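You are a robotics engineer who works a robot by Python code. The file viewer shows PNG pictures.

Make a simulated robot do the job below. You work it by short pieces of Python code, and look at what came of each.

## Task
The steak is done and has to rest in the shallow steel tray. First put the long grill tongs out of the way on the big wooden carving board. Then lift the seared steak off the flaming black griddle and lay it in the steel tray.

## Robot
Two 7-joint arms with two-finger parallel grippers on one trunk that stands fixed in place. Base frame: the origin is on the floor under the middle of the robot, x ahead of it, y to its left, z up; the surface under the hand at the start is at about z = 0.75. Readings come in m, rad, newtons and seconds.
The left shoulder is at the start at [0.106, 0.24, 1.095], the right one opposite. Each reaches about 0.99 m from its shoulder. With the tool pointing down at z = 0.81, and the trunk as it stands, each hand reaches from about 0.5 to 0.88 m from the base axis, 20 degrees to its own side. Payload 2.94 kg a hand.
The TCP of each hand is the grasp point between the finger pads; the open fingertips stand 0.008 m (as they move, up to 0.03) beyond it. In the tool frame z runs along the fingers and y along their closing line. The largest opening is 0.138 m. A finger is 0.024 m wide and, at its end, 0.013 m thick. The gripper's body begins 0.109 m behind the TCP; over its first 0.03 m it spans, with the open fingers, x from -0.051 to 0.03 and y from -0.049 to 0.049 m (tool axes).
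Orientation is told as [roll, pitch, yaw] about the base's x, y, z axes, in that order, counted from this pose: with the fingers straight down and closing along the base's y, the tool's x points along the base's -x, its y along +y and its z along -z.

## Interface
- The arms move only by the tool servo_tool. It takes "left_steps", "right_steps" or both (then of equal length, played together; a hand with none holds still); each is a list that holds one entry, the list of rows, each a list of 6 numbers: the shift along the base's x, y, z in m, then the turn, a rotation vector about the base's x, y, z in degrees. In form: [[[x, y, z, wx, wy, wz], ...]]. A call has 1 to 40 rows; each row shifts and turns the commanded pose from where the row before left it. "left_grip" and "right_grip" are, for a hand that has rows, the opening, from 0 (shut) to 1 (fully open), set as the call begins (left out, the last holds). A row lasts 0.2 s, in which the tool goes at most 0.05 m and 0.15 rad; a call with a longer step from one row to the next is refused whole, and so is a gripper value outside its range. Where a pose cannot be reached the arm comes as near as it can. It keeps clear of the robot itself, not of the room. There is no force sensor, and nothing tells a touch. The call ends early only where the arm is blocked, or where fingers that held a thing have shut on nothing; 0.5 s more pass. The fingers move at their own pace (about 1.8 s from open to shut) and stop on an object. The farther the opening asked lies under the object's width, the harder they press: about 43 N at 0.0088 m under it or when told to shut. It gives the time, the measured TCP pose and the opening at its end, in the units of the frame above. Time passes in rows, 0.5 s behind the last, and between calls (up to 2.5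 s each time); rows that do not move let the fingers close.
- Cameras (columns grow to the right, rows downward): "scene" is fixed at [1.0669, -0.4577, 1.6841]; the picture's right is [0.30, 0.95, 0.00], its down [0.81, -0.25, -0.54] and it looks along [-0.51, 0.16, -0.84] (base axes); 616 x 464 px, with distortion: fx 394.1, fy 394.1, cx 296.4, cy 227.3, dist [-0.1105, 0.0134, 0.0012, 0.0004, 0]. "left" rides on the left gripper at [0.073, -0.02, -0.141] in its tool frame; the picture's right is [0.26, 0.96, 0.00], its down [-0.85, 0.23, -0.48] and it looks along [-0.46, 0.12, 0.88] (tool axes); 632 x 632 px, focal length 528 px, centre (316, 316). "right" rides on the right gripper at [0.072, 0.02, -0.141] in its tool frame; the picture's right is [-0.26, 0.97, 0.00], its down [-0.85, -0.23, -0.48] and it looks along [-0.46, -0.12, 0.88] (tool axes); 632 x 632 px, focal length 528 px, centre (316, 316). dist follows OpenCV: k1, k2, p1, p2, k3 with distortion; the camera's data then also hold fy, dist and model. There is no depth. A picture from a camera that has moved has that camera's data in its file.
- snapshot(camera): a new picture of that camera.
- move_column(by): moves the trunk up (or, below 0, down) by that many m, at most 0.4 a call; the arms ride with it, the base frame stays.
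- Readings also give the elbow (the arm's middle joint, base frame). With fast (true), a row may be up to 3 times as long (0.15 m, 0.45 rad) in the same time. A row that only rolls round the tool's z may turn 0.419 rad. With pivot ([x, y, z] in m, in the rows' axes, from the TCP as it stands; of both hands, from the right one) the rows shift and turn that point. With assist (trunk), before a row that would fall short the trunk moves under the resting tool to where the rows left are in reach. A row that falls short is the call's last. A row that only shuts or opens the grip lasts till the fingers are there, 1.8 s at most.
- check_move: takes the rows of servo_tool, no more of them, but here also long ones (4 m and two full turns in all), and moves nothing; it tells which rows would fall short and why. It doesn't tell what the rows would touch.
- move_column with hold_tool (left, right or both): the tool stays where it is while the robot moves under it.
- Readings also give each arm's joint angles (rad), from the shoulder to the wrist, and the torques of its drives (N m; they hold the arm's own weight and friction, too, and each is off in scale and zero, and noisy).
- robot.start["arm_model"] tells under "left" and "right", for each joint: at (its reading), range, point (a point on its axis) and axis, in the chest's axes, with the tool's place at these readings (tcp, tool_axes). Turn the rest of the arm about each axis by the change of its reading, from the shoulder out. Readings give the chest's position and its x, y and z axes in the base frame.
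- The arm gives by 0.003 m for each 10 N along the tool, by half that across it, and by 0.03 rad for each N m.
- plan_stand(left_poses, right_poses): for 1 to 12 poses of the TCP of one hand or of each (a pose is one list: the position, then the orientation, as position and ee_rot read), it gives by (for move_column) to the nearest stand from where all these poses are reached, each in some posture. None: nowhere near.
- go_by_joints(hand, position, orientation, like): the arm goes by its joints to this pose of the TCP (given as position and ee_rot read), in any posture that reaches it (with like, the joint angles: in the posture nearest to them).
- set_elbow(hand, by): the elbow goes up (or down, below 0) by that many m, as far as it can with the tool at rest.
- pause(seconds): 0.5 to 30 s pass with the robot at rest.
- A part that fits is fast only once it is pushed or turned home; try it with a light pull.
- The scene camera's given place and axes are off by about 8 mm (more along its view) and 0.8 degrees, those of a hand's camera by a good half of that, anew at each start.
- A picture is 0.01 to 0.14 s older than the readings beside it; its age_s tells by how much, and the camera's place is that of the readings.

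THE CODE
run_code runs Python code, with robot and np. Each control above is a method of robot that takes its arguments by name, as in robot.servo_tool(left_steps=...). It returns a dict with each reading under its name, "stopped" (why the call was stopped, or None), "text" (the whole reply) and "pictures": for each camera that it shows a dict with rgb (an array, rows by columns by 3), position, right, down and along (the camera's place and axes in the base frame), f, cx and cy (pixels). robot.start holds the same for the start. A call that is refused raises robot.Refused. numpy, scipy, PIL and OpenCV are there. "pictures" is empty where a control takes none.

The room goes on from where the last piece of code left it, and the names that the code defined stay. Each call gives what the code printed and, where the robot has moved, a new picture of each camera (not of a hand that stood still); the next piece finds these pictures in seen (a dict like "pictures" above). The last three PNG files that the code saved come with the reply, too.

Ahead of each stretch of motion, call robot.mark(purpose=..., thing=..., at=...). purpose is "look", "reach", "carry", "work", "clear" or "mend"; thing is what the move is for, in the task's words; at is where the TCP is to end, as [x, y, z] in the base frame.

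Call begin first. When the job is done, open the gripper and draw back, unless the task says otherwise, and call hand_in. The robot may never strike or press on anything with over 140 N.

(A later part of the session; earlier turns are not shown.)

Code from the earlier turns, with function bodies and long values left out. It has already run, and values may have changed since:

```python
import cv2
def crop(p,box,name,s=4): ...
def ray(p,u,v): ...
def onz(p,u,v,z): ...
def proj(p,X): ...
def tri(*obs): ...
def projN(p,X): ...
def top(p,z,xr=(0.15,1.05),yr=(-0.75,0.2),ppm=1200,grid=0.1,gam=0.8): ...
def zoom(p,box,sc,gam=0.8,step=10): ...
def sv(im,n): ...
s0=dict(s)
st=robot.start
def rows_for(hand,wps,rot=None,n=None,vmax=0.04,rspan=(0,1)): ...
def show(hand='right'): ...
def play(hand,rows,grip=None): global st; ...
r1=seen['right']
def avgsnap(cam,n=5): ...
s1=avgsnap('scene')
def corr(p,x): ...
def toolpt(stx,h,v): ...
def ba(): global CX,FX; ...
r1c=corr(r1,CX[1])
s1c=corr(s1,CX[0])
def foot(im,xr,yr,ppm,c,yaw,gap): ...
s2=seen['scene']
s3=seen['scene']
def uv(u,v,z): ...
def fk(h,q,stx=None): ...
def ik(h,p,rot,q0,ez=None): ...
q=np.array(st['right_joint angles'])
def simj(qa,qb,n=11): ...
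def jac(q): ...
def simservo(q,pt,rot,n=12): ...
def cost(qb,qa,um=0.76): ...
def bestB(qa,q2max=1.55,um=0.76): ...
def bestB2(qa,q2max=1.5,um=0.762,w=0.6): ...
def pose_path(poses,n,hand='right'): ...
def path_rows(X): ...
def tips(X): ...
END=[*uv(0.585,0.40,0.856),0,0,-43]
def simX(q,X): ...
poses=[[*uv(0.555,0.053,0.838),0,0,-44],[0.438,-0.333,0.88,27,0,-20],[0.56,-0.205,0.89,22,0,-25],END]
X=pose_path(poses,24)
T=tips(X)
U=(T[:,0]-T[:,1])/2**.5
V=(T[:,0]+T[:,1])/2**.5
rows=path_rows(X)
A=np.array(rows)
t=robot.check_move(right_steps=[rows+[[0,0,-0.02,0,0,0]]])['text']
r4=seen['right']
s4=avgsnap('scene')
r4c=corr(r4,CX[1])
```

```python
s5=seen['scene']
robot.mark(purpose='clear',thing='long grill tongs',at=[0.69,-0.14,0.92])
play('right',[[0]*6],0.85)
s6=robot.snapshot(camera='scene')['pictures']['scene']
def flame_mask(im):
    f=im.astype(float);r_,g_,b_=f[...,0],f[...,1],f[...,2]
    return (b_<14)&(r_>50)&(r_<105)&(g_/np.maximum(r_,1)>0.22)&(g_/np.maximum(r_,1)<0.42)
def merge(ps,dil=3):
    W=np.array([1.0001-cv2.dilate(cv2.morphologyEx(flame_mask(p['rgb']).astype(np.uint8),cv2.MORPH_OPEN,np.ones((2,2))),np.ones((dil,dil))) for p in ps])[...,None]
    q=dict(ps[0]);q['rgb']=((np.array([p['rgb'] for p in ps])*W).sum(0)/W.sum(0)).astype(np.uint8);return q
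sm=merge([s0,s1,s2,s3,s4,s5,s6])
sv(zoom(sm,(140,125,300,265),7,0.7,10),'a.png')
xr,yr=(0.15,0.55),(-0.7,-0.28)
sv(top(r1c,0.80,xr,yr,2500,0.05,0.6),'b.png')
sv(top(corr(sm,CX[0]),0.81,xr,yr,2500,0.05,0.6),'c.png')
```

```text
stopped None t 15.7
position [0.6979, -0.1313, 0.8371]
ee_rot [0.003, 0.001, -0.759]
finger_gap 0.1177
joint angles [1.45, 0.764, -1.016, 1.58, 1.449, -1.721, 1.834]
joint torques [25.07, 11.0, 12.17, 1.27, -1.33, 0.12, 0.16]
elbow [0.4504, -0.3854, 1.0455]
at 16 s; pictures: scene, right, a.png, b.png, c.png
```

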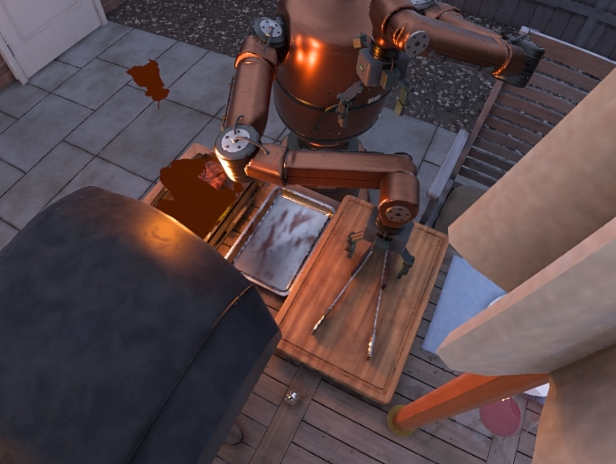

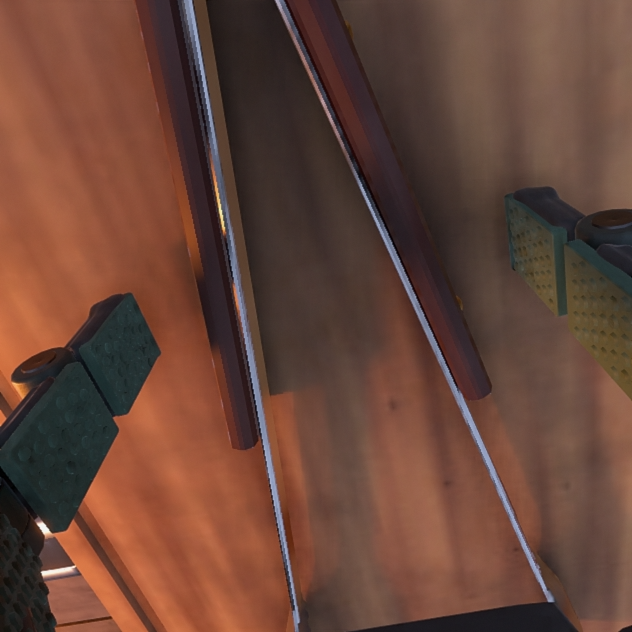

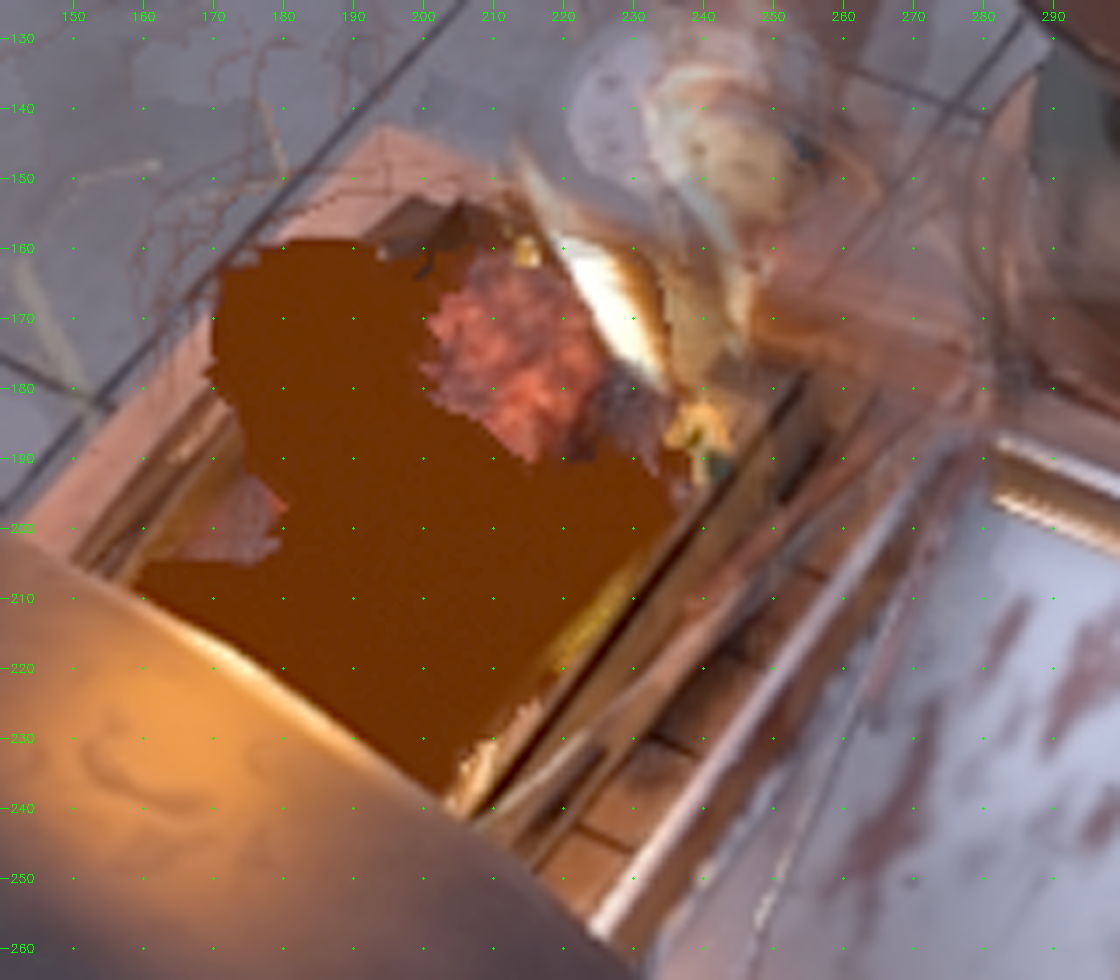

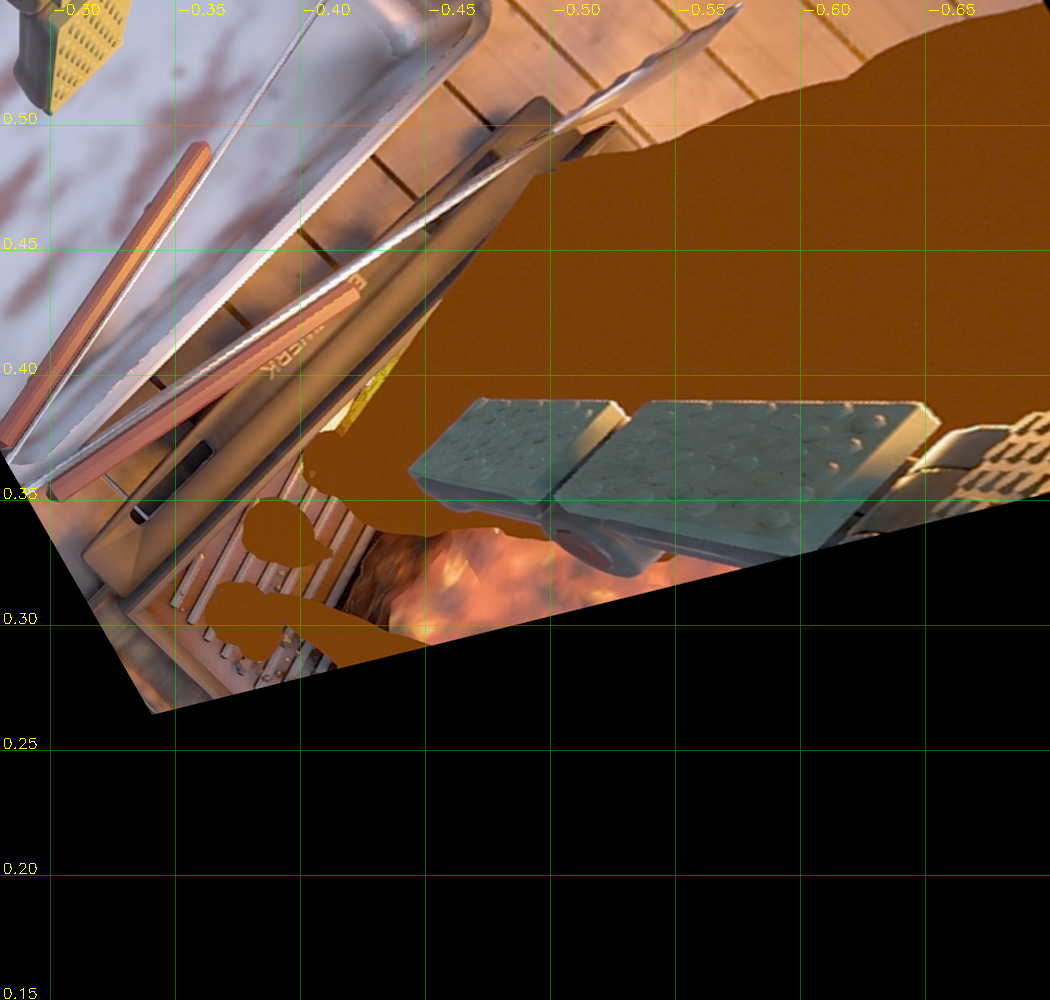

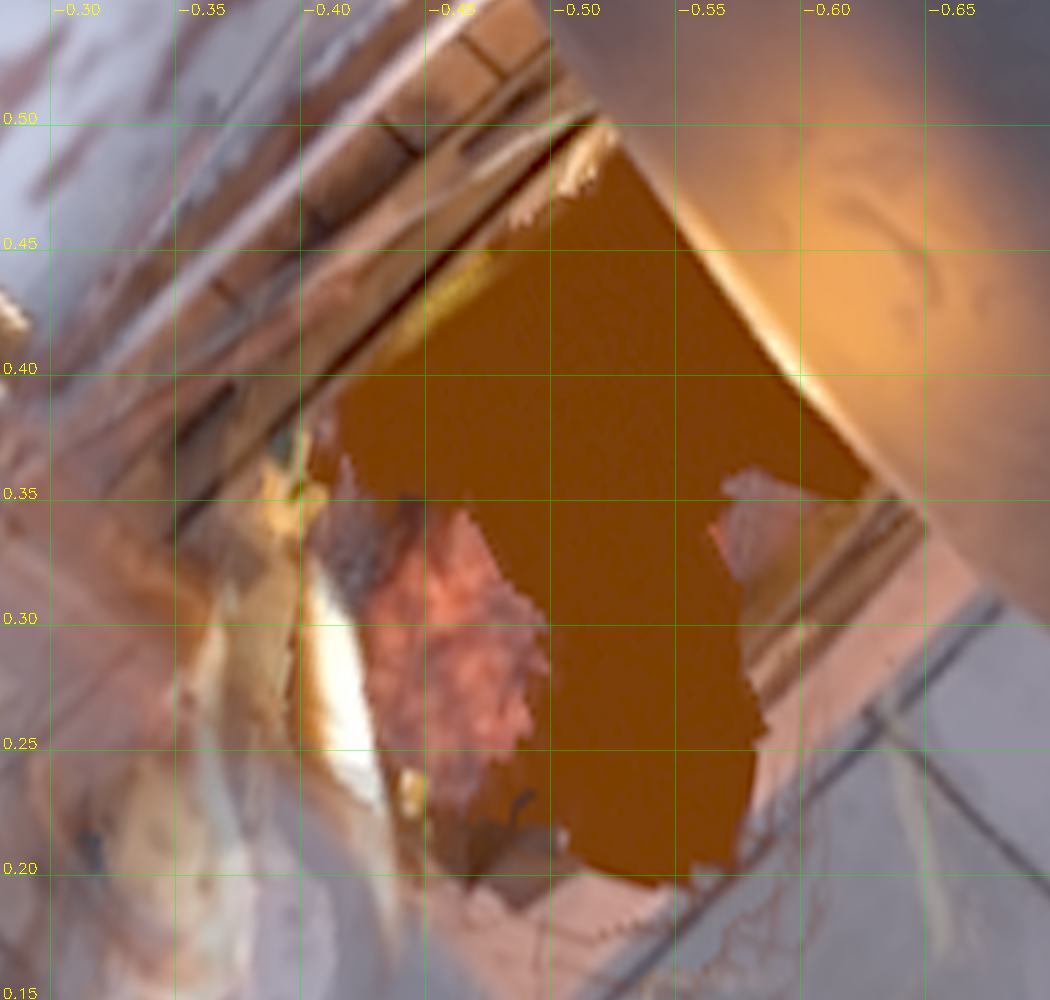

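```python
q=np.array(st['right_joint angles'])
poses=[[0.693,-0.136,0.885,0,0,-43.5],[0.58,-0.25,0.93,0,0,-48],[0.385,-0.42,0.92,0,0,-55]]
X=pose_path(poses,18);rows=path_rows(X);print(simX(q,X)[-1].round(2))
print(robot.check_move(right_steps=[rows+[[-0.01,-0.014,-0.004,0,0,2]]*5+[[0,0,-0.03,0,0,0]]*3])['text'])
t=robot.check_move(right_steps=[rows])['text'];print(t)
if 'every row' in t:
    robot.mark(purpose='reach',thing='seared steak',at=[0.335,-0.49,0.81])
    play('right',rows,1.0)
```

```text
[ 1.02  2.16 -0.74  2.5   2.02 -1.3   1.69]
every row is in reach
every row is in reach
stopped None t 19.8
position [0.3848, -0.4206, 0.9173]
ee_rot [0.0, -0.006, -0.953]
finger_gap 0.1376
joint angles [1.115, 2.133, -0.817, 2.51, 1.99, -1.332, 1.705]
joint torques [6.02, 13.64, 9.03, -3.27, -1.3, 0.06, 0.07]
elbow [0.0736, -0.5813, 1.2473]
at 20 s; pictures: scene, right
```

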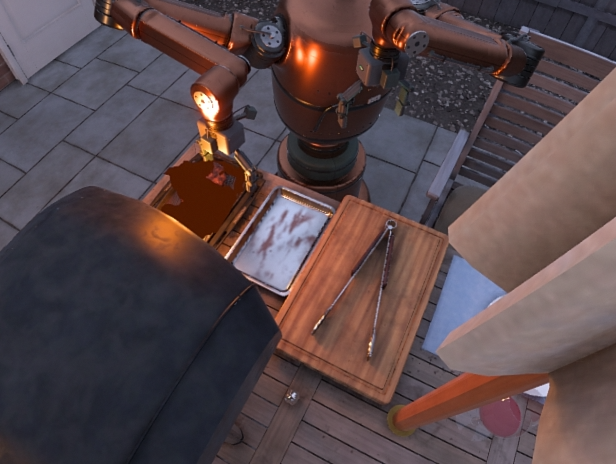

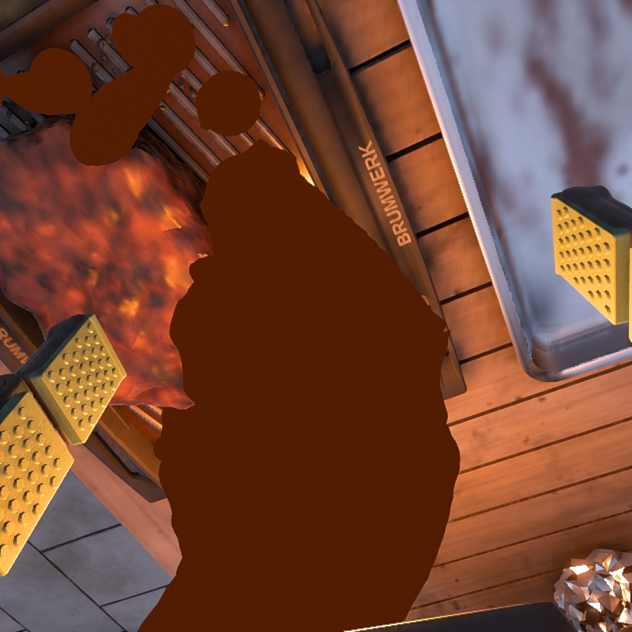

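```python
R5=[seen['right']];S5=[seen['scene']];st5=st
for i in range(5):
    st=robot.pause(seconds=0.5)
    R5.append(robot.snapshot(camera='right')['pictures']['right']);S5.append(robot.snapshot(camera='scene')['pictures']['scene'])
print(st['time_s'])
cs=[(255*(p['rgb'][:520,:480]/255.)**0.6).astype(np.uint8) for p in R5]
sv(np.vstack([np.hstack(cs[:3]),np.hstack(cs[3:])]),'a.png')
cs=[zoom(p,(140,135,275,255),4,0.7,20) for p in S5]
sv(np.vstack([np.hstack(cs[:3]),np.hstack(cs[3:])]),'b.png')
```

```text
22.3
at 22 s; pictures: scene, a.png, b.png
```

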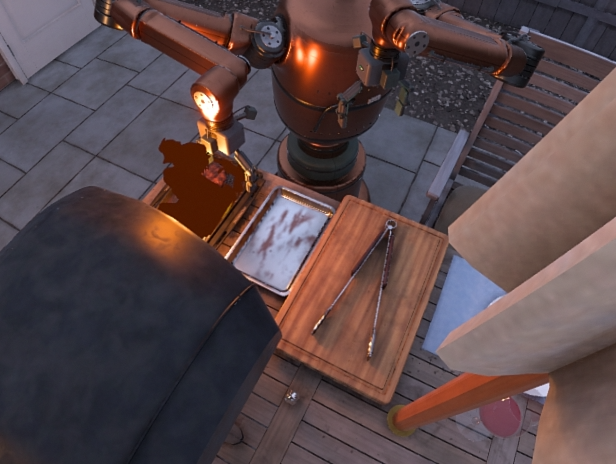

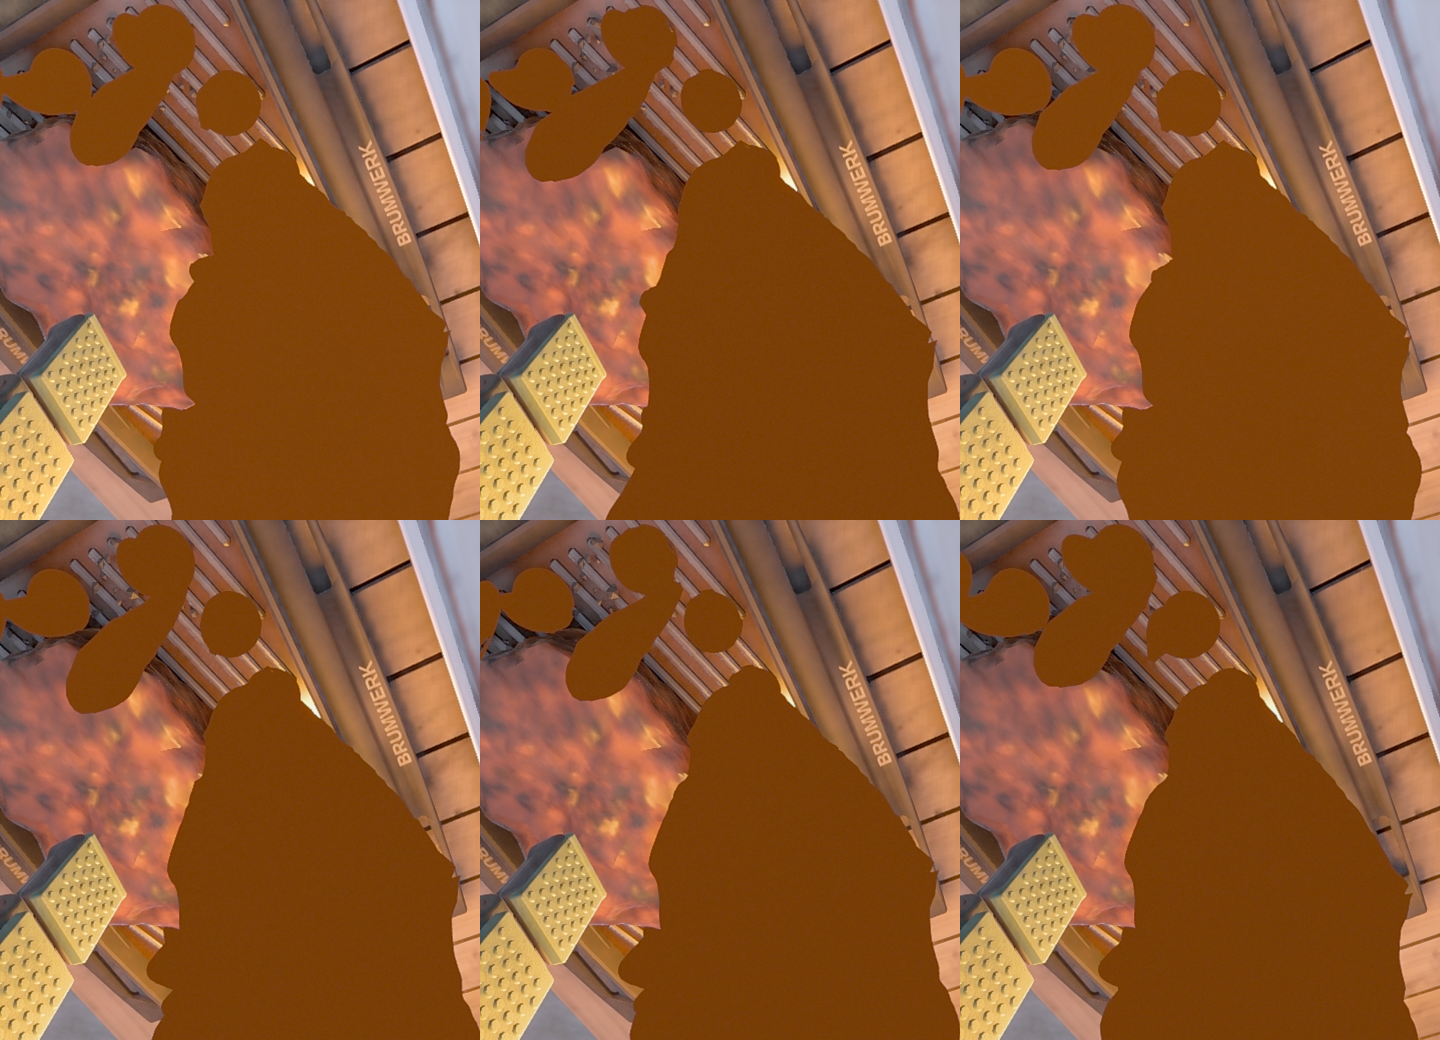

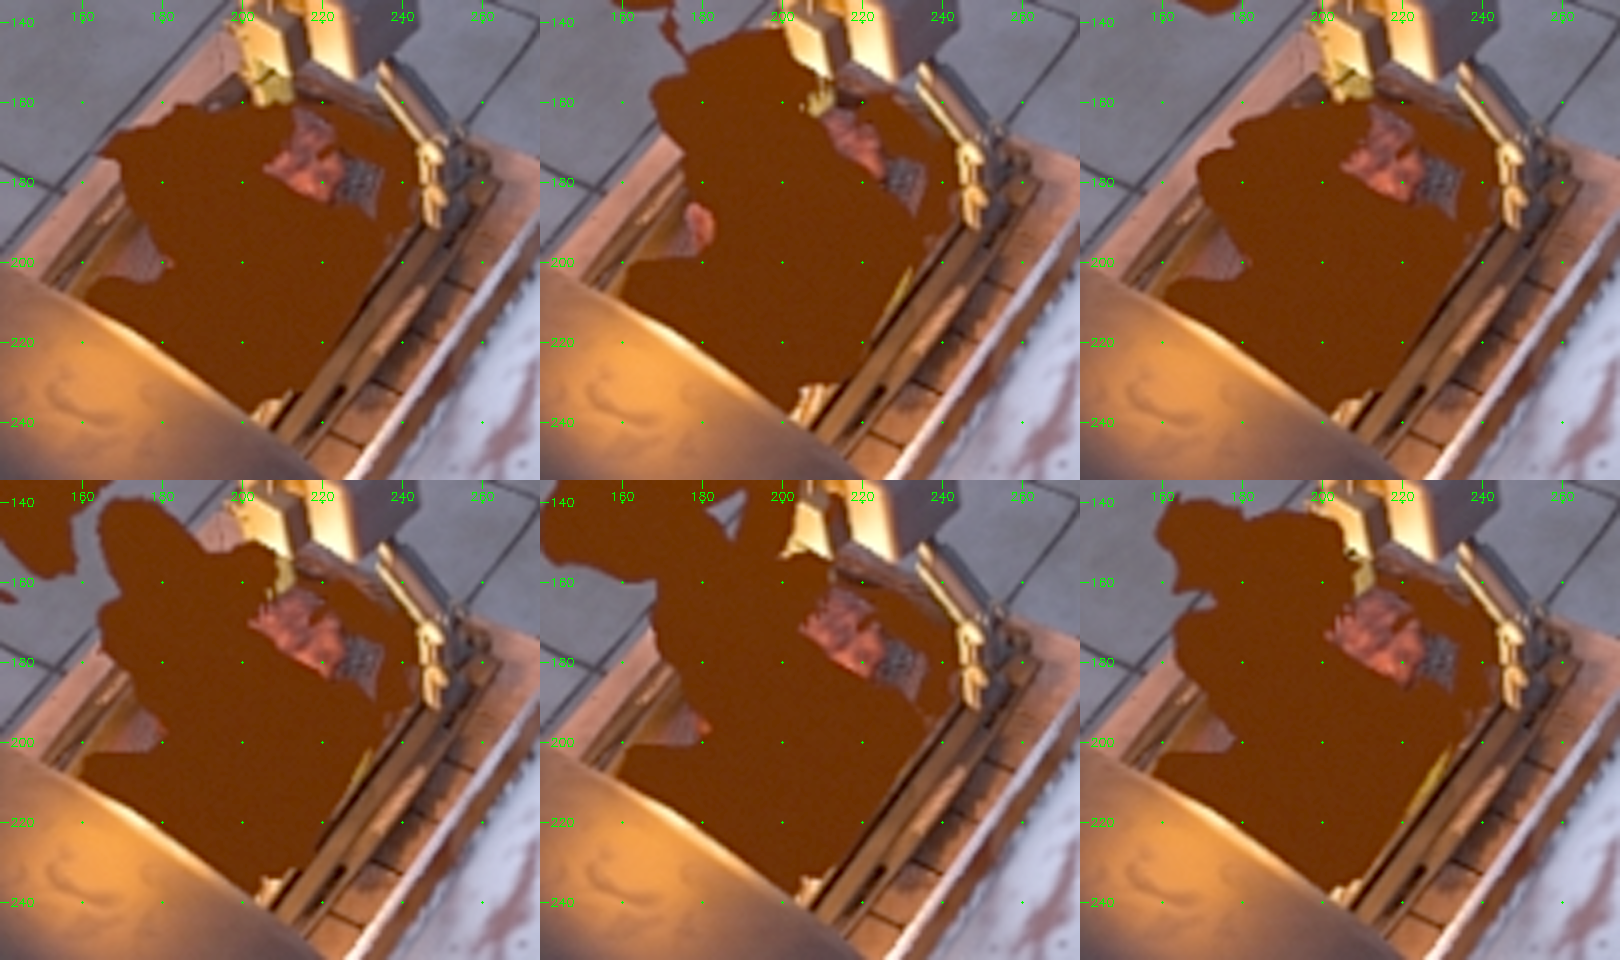

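```python
def flame_mask(im):
    f=cv2.GaussianBlur(im,(3,3),0).astype(float);r_,g_,b_=f[...,0],f[...,1],f[...,2]
    return (b_<9)&(r_>60)&(r_<100)&(g_/np.maximum(r_,1)>0.24)&(g_/np.maximum(r_,1)<0.42)
r5=merge(R5,5);r5c=corr(r5,CX[1])
sm=merge([s0,s1,s2,s3,s4,s5,s6]+S5);smc=corr(sm,CX[0])
sv(zoom(r5,(0,0,330,460),3,0.6,20),'a.png')
xr,yr=(0.2,0.45),(-0.65,-0.36)
ims=[[top(p,z,xr,yr,1800,0.05,0.6) for p in (r1c,r5c,smc)] for z in (0.80,0.82)]
sv(np.vstack([np.hstack(i) for i in ims]),'b.png')
sv(zoom(r1,(0,40,200,460),3,0.6,20),'c.png')
```

```text
at 22 s; pictures: a.png, b.png, c.png
```

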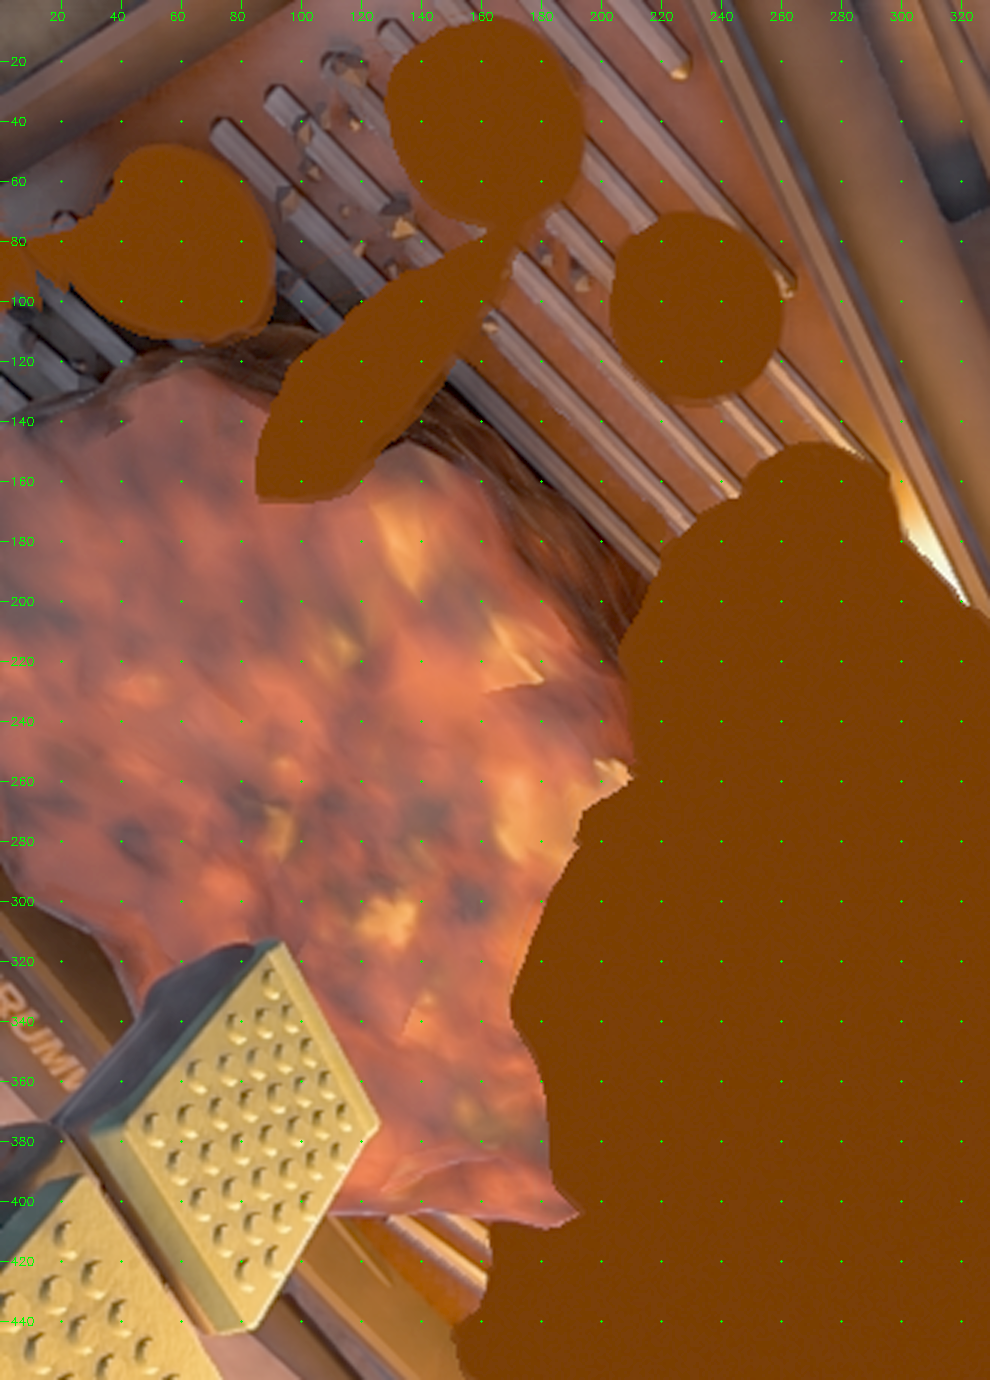

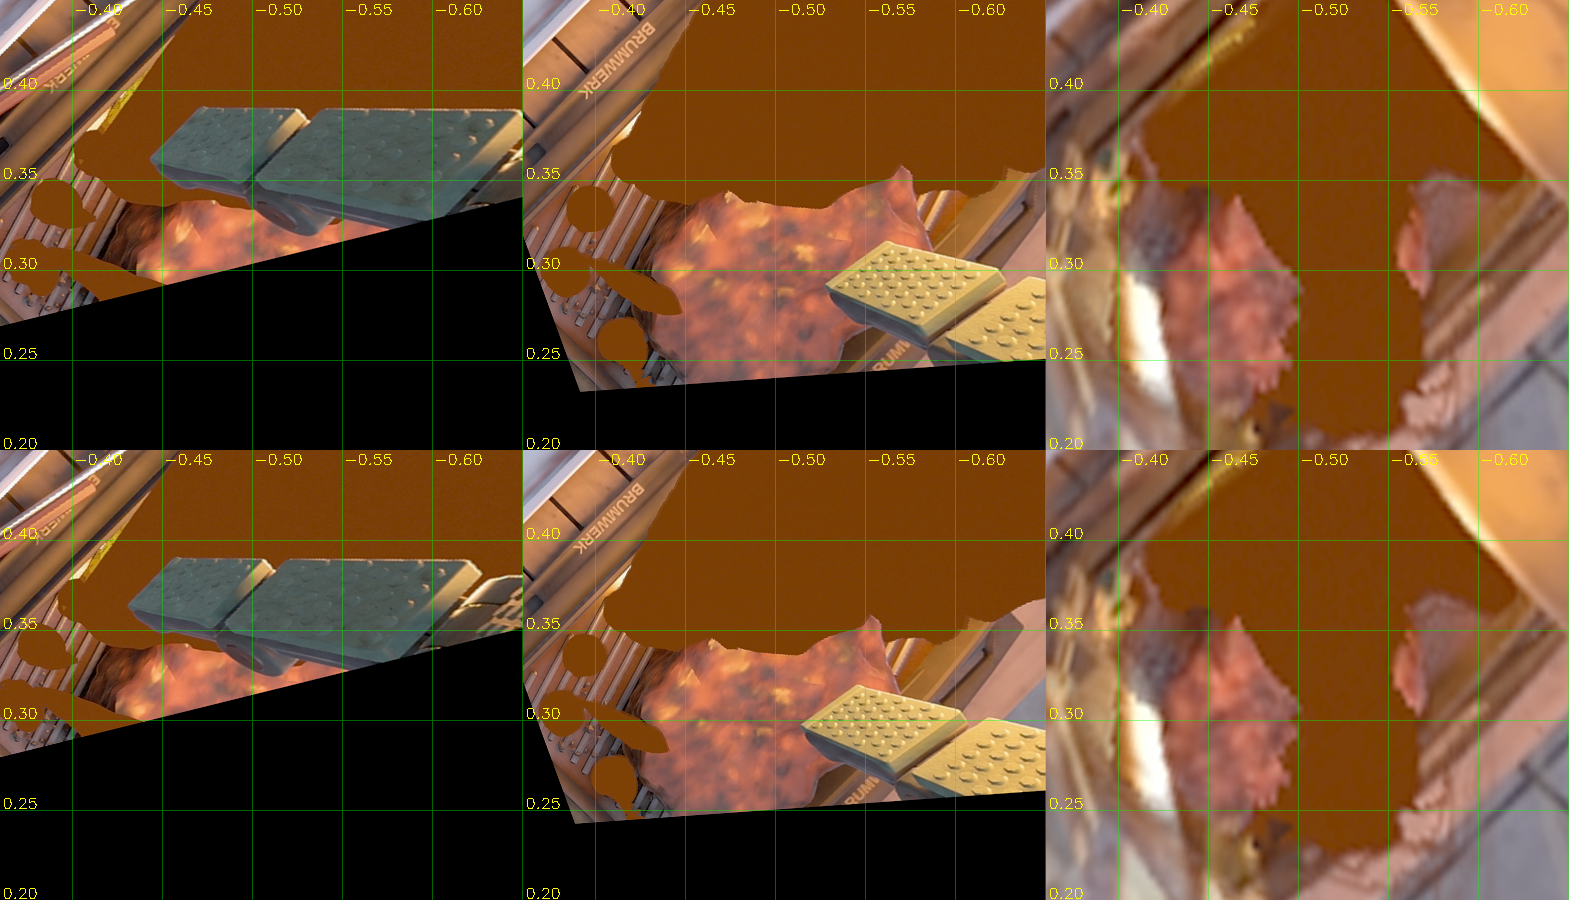

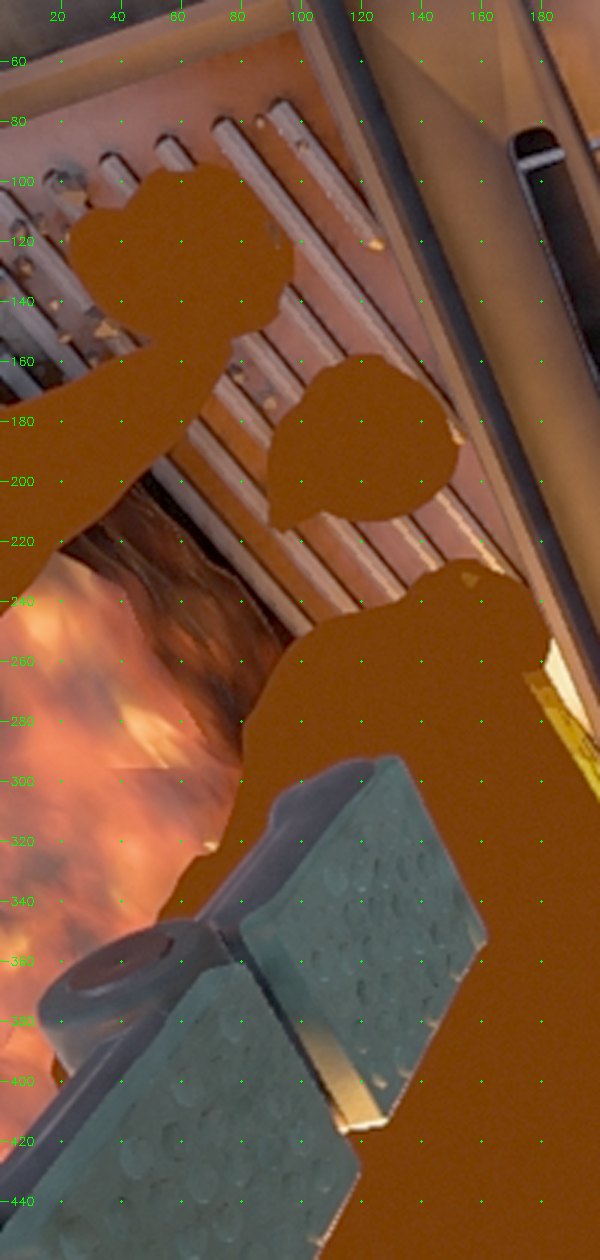

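```python
print('rib',tri((r1c,125,121),(r5c,226,24)),tri((r1c,152,186),(r5c,262,97)),tri((r1c,35,149),(r5c,134,75)),tri((r1c,89,174),(r5c,193,94)))
print('slot',tri((r1c,208,175),(r5c,321,72)))
print('steak',tri((r1c,57,295),(r5c,180,226)),tri((r1c,37,295),(r5c,161,230)),tri((r1c,15,245),(r5c,134,183)),tri((r1c,70,321),(r5c,203,255)),tri((r1c,4,358),(r5c,129,307)))
xr,yr=(0.17,0.52),(-0.68,-0.32)
a=top(r5c,0.808,xr,yr,3000,0.05,0.6);b=top(smc,0.808,xr,yr,3000,0.05,0.6)
sv(a,'a.png');sv(b,'b.png')
sv(top(r5c,0.78,xr,yr,3000,0.05,0.5),'c.png')
```

```text
rib (array([ 0.3198, -0.3694,  0.7694]), [0.0008, 0.0008]) (array([ 0.3452, -0.394 ,  0.7709]), [0.0005, 0.0005]) (array([ 0.2839, -0.4058,  0.7726]), [0.0009, 0.0009]) (array([ 0.3129, -0.4044,  0.7722]), [0.0008, 0.0008])
slot (array([ 0.3692, -0.3733,  0.7698]), [0.0008, 0.0008])
steak (array([ 0.3281, -0.4577,  0.8111]), [0.0012, 0.0012]) (array([ 0.3198, -0.4621,  0.8125]), [0.0008, 0.0008]) (array([ 0.2993, -0.4482,  0.8001]), [0.0003, 0.0003]) (array([ 0.3415, -0.4647,  0.8181]), [0.0002, 0.0002]) (array([ 0.3144, -0.5081,  0.8147]), [0.0018, 0.0018])
at 22 s; pictures: a.png, b.png, c.png
```

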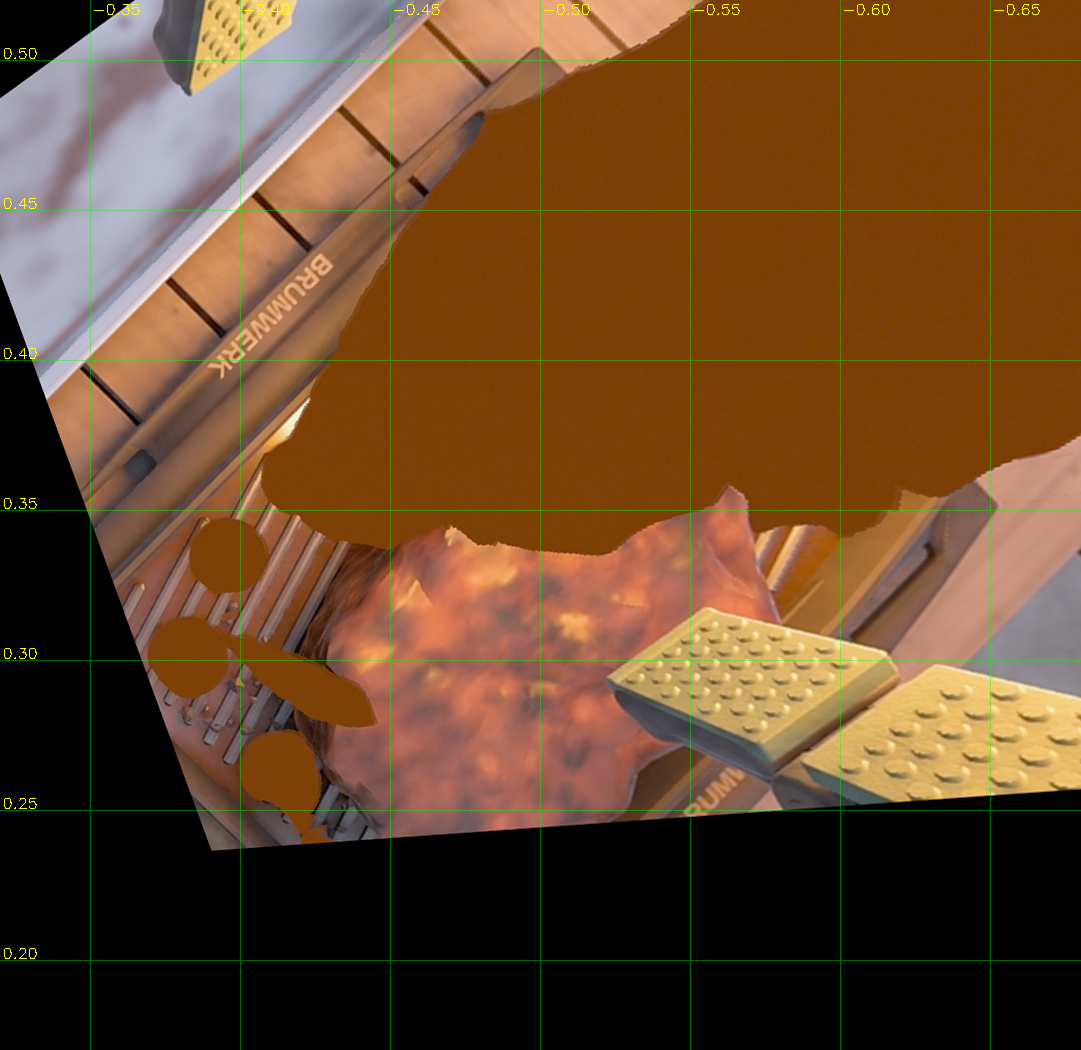

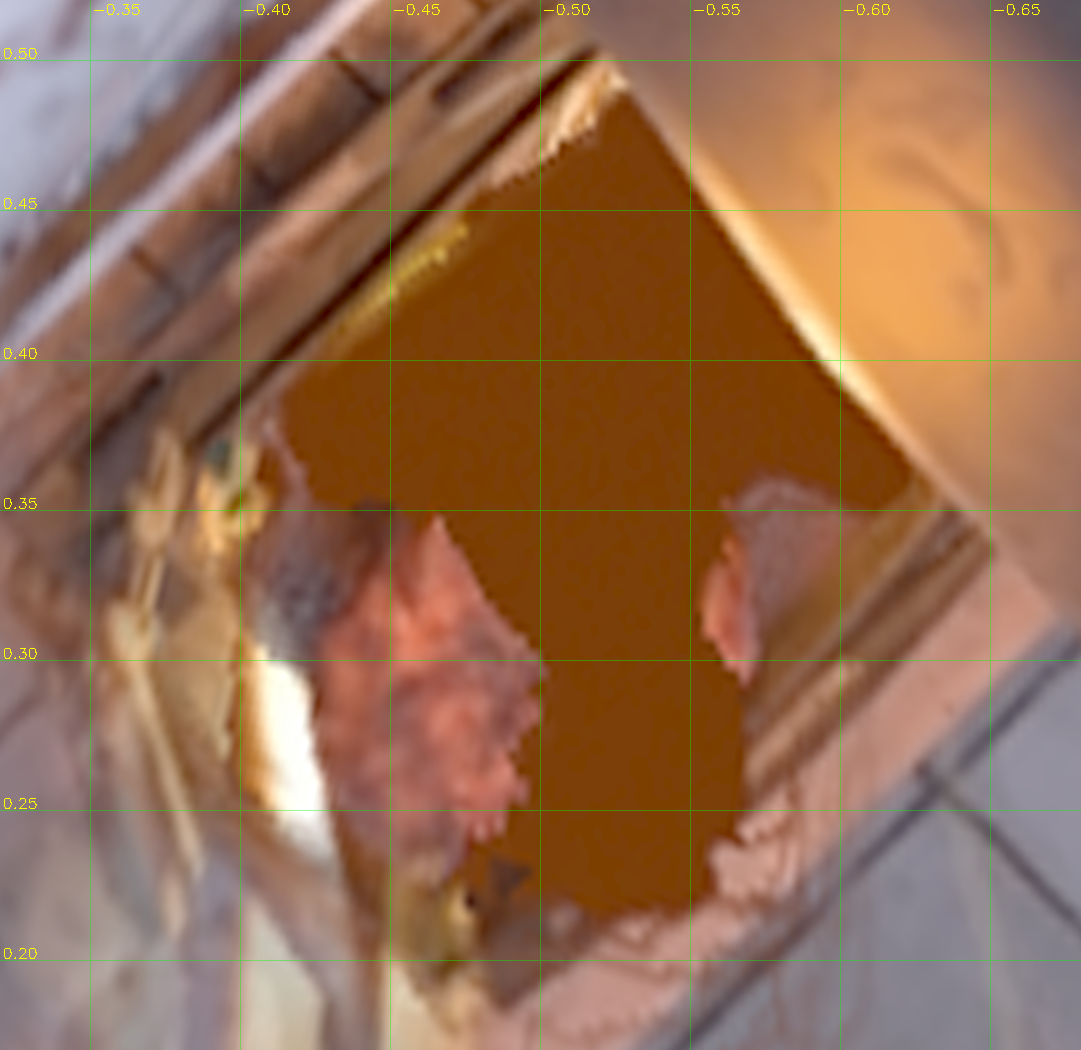

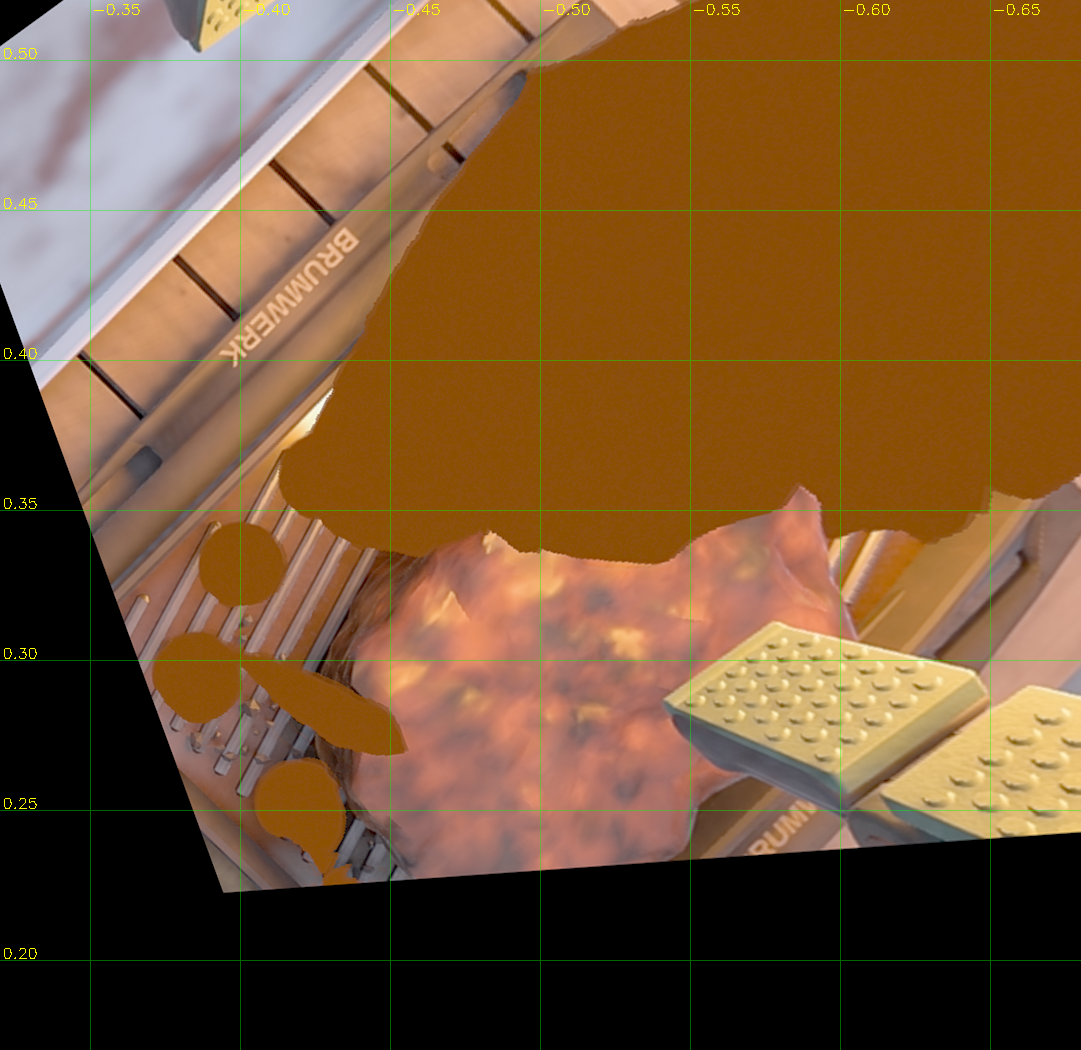

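```python
q=np.array(st['right_joint angles'])
poses=[[0.348,-0.47,0.905,0,5,-50],[*uv(0.568,-0.137,0.875),0,8,-45]]
X=pose_path(poses,7);rows=path_rows(X);Q=simX(q,X);print(Q.round(2))
print(simservo(Q[-1],uv(0.568,-0.137,0.795),[0,8,-45]).round(2))
t=robot.check_move(right_steps=[rows+[[0,0,-0.02,0,0,0]]*4])['text'];print(t)
if 'every row' in t:
    robot.mark(purpose='reach',thing='seared steak',at=uv(0.568,-0.137,0.798))
    play('right',rows,1.0)
```

```text
[[ 1.11  2.16 -0.84  2.5   2.01 -1.32  1.66]
 [ 1.11  2.21 -0.88  2.48  2.04 -1.29  1.55]
 [ 1.11  2.26 -0.94  2.45  2.07 -1.27  1.41]
 [ 1.1   2.31 -1.01  2.44  2.09 -1.25  1.29]
 [ 1.09  2.34 -1.07  2.44  2.09 -1.22  1.19]
 [ 1.08  2.36 -1.12  2.44  2.08 -1.19  1.12]
 [ 1.08  2.37 -1.14  2.45  2.08 -1.18  1.1 ]]
[ 0.96  2.26 -1.28  2.47  1.85 -0.98  1.18]
every row is in reach
stopped None t 24.2
position [0.3045, -0.4991, 0.8765]
ee_rot [0.0, 0.141, -0.792]
finger_gap 0.1376
joint angles [1.063, 2.379, -1.122, 2.443, 2.089, -1.175, 1.094]
joint torques [2.23, 14.51, 8.67, -2.8, -1.06, 0.14, 0.16]
elbow [0.0059, -0.5445, 1.281]
at 24 s; pictures: scene, right
```

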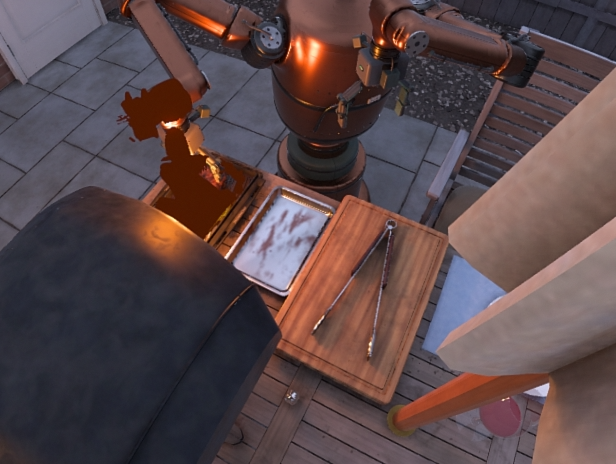

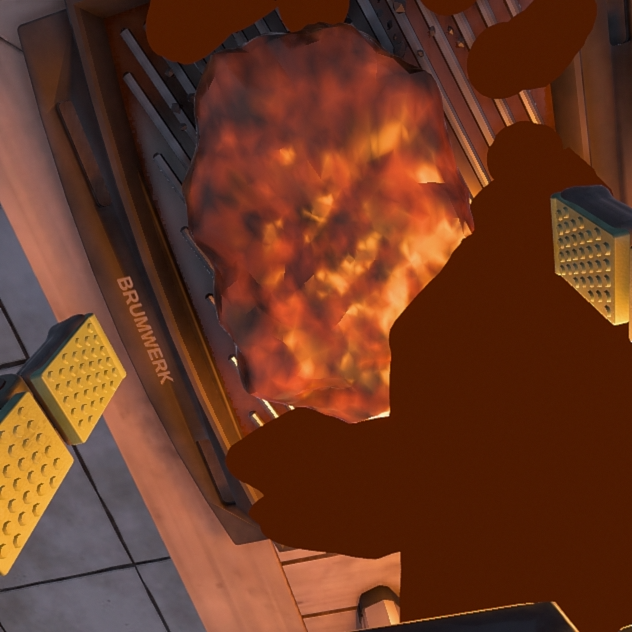

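```python
r6=avgsnap('right',3);r6c=corr(r6,CX[1]);st6=st
def UV(p): return np.array([(p[0]-p[1])/2**.5,(p[0]+p[1])/2**.5,p[2]]).round(4)
print('steak',tri((r6c,441,182),(r5c,180,226),(r1c,57,295)),tri((r6c,286,156),(r5c,46,228)))
print('crumb',tri((r6c,460,44),(r5c,193,94),(r1c,89,174)))
xr,yr=(0.17,0.46),(-0.66,-0.36)
c=uv(0.568,-0.137,0)
sv(foot(top(r6c,0.805,xr,yr,3600,0.05,0.55),xr,yr,3600,c,-45,0.1376),'a.png')
sv(foot(top(r6c,0.785,xr,yr,3600,0.05,0.5),xr,yr,3600,c,-45,0.1376),'b.png')
sv(zoom(r6,(0,0,632,632),2,0.5,50),'c.png')
```

```text
steak (array([ 0.3292, -0.4538,  0.8175]), [0.0006, 0.0015, 0.0016]) (array([ 0.274 , -0.4719,  0.8293]), [0.0009, 0.0009])
crumb (array([ 0.3135, -0.4035,  0.7749]), [0.0001, 0.0009, 0.0009])
at 24 s; pictures: a.png, b.png, c.png
```

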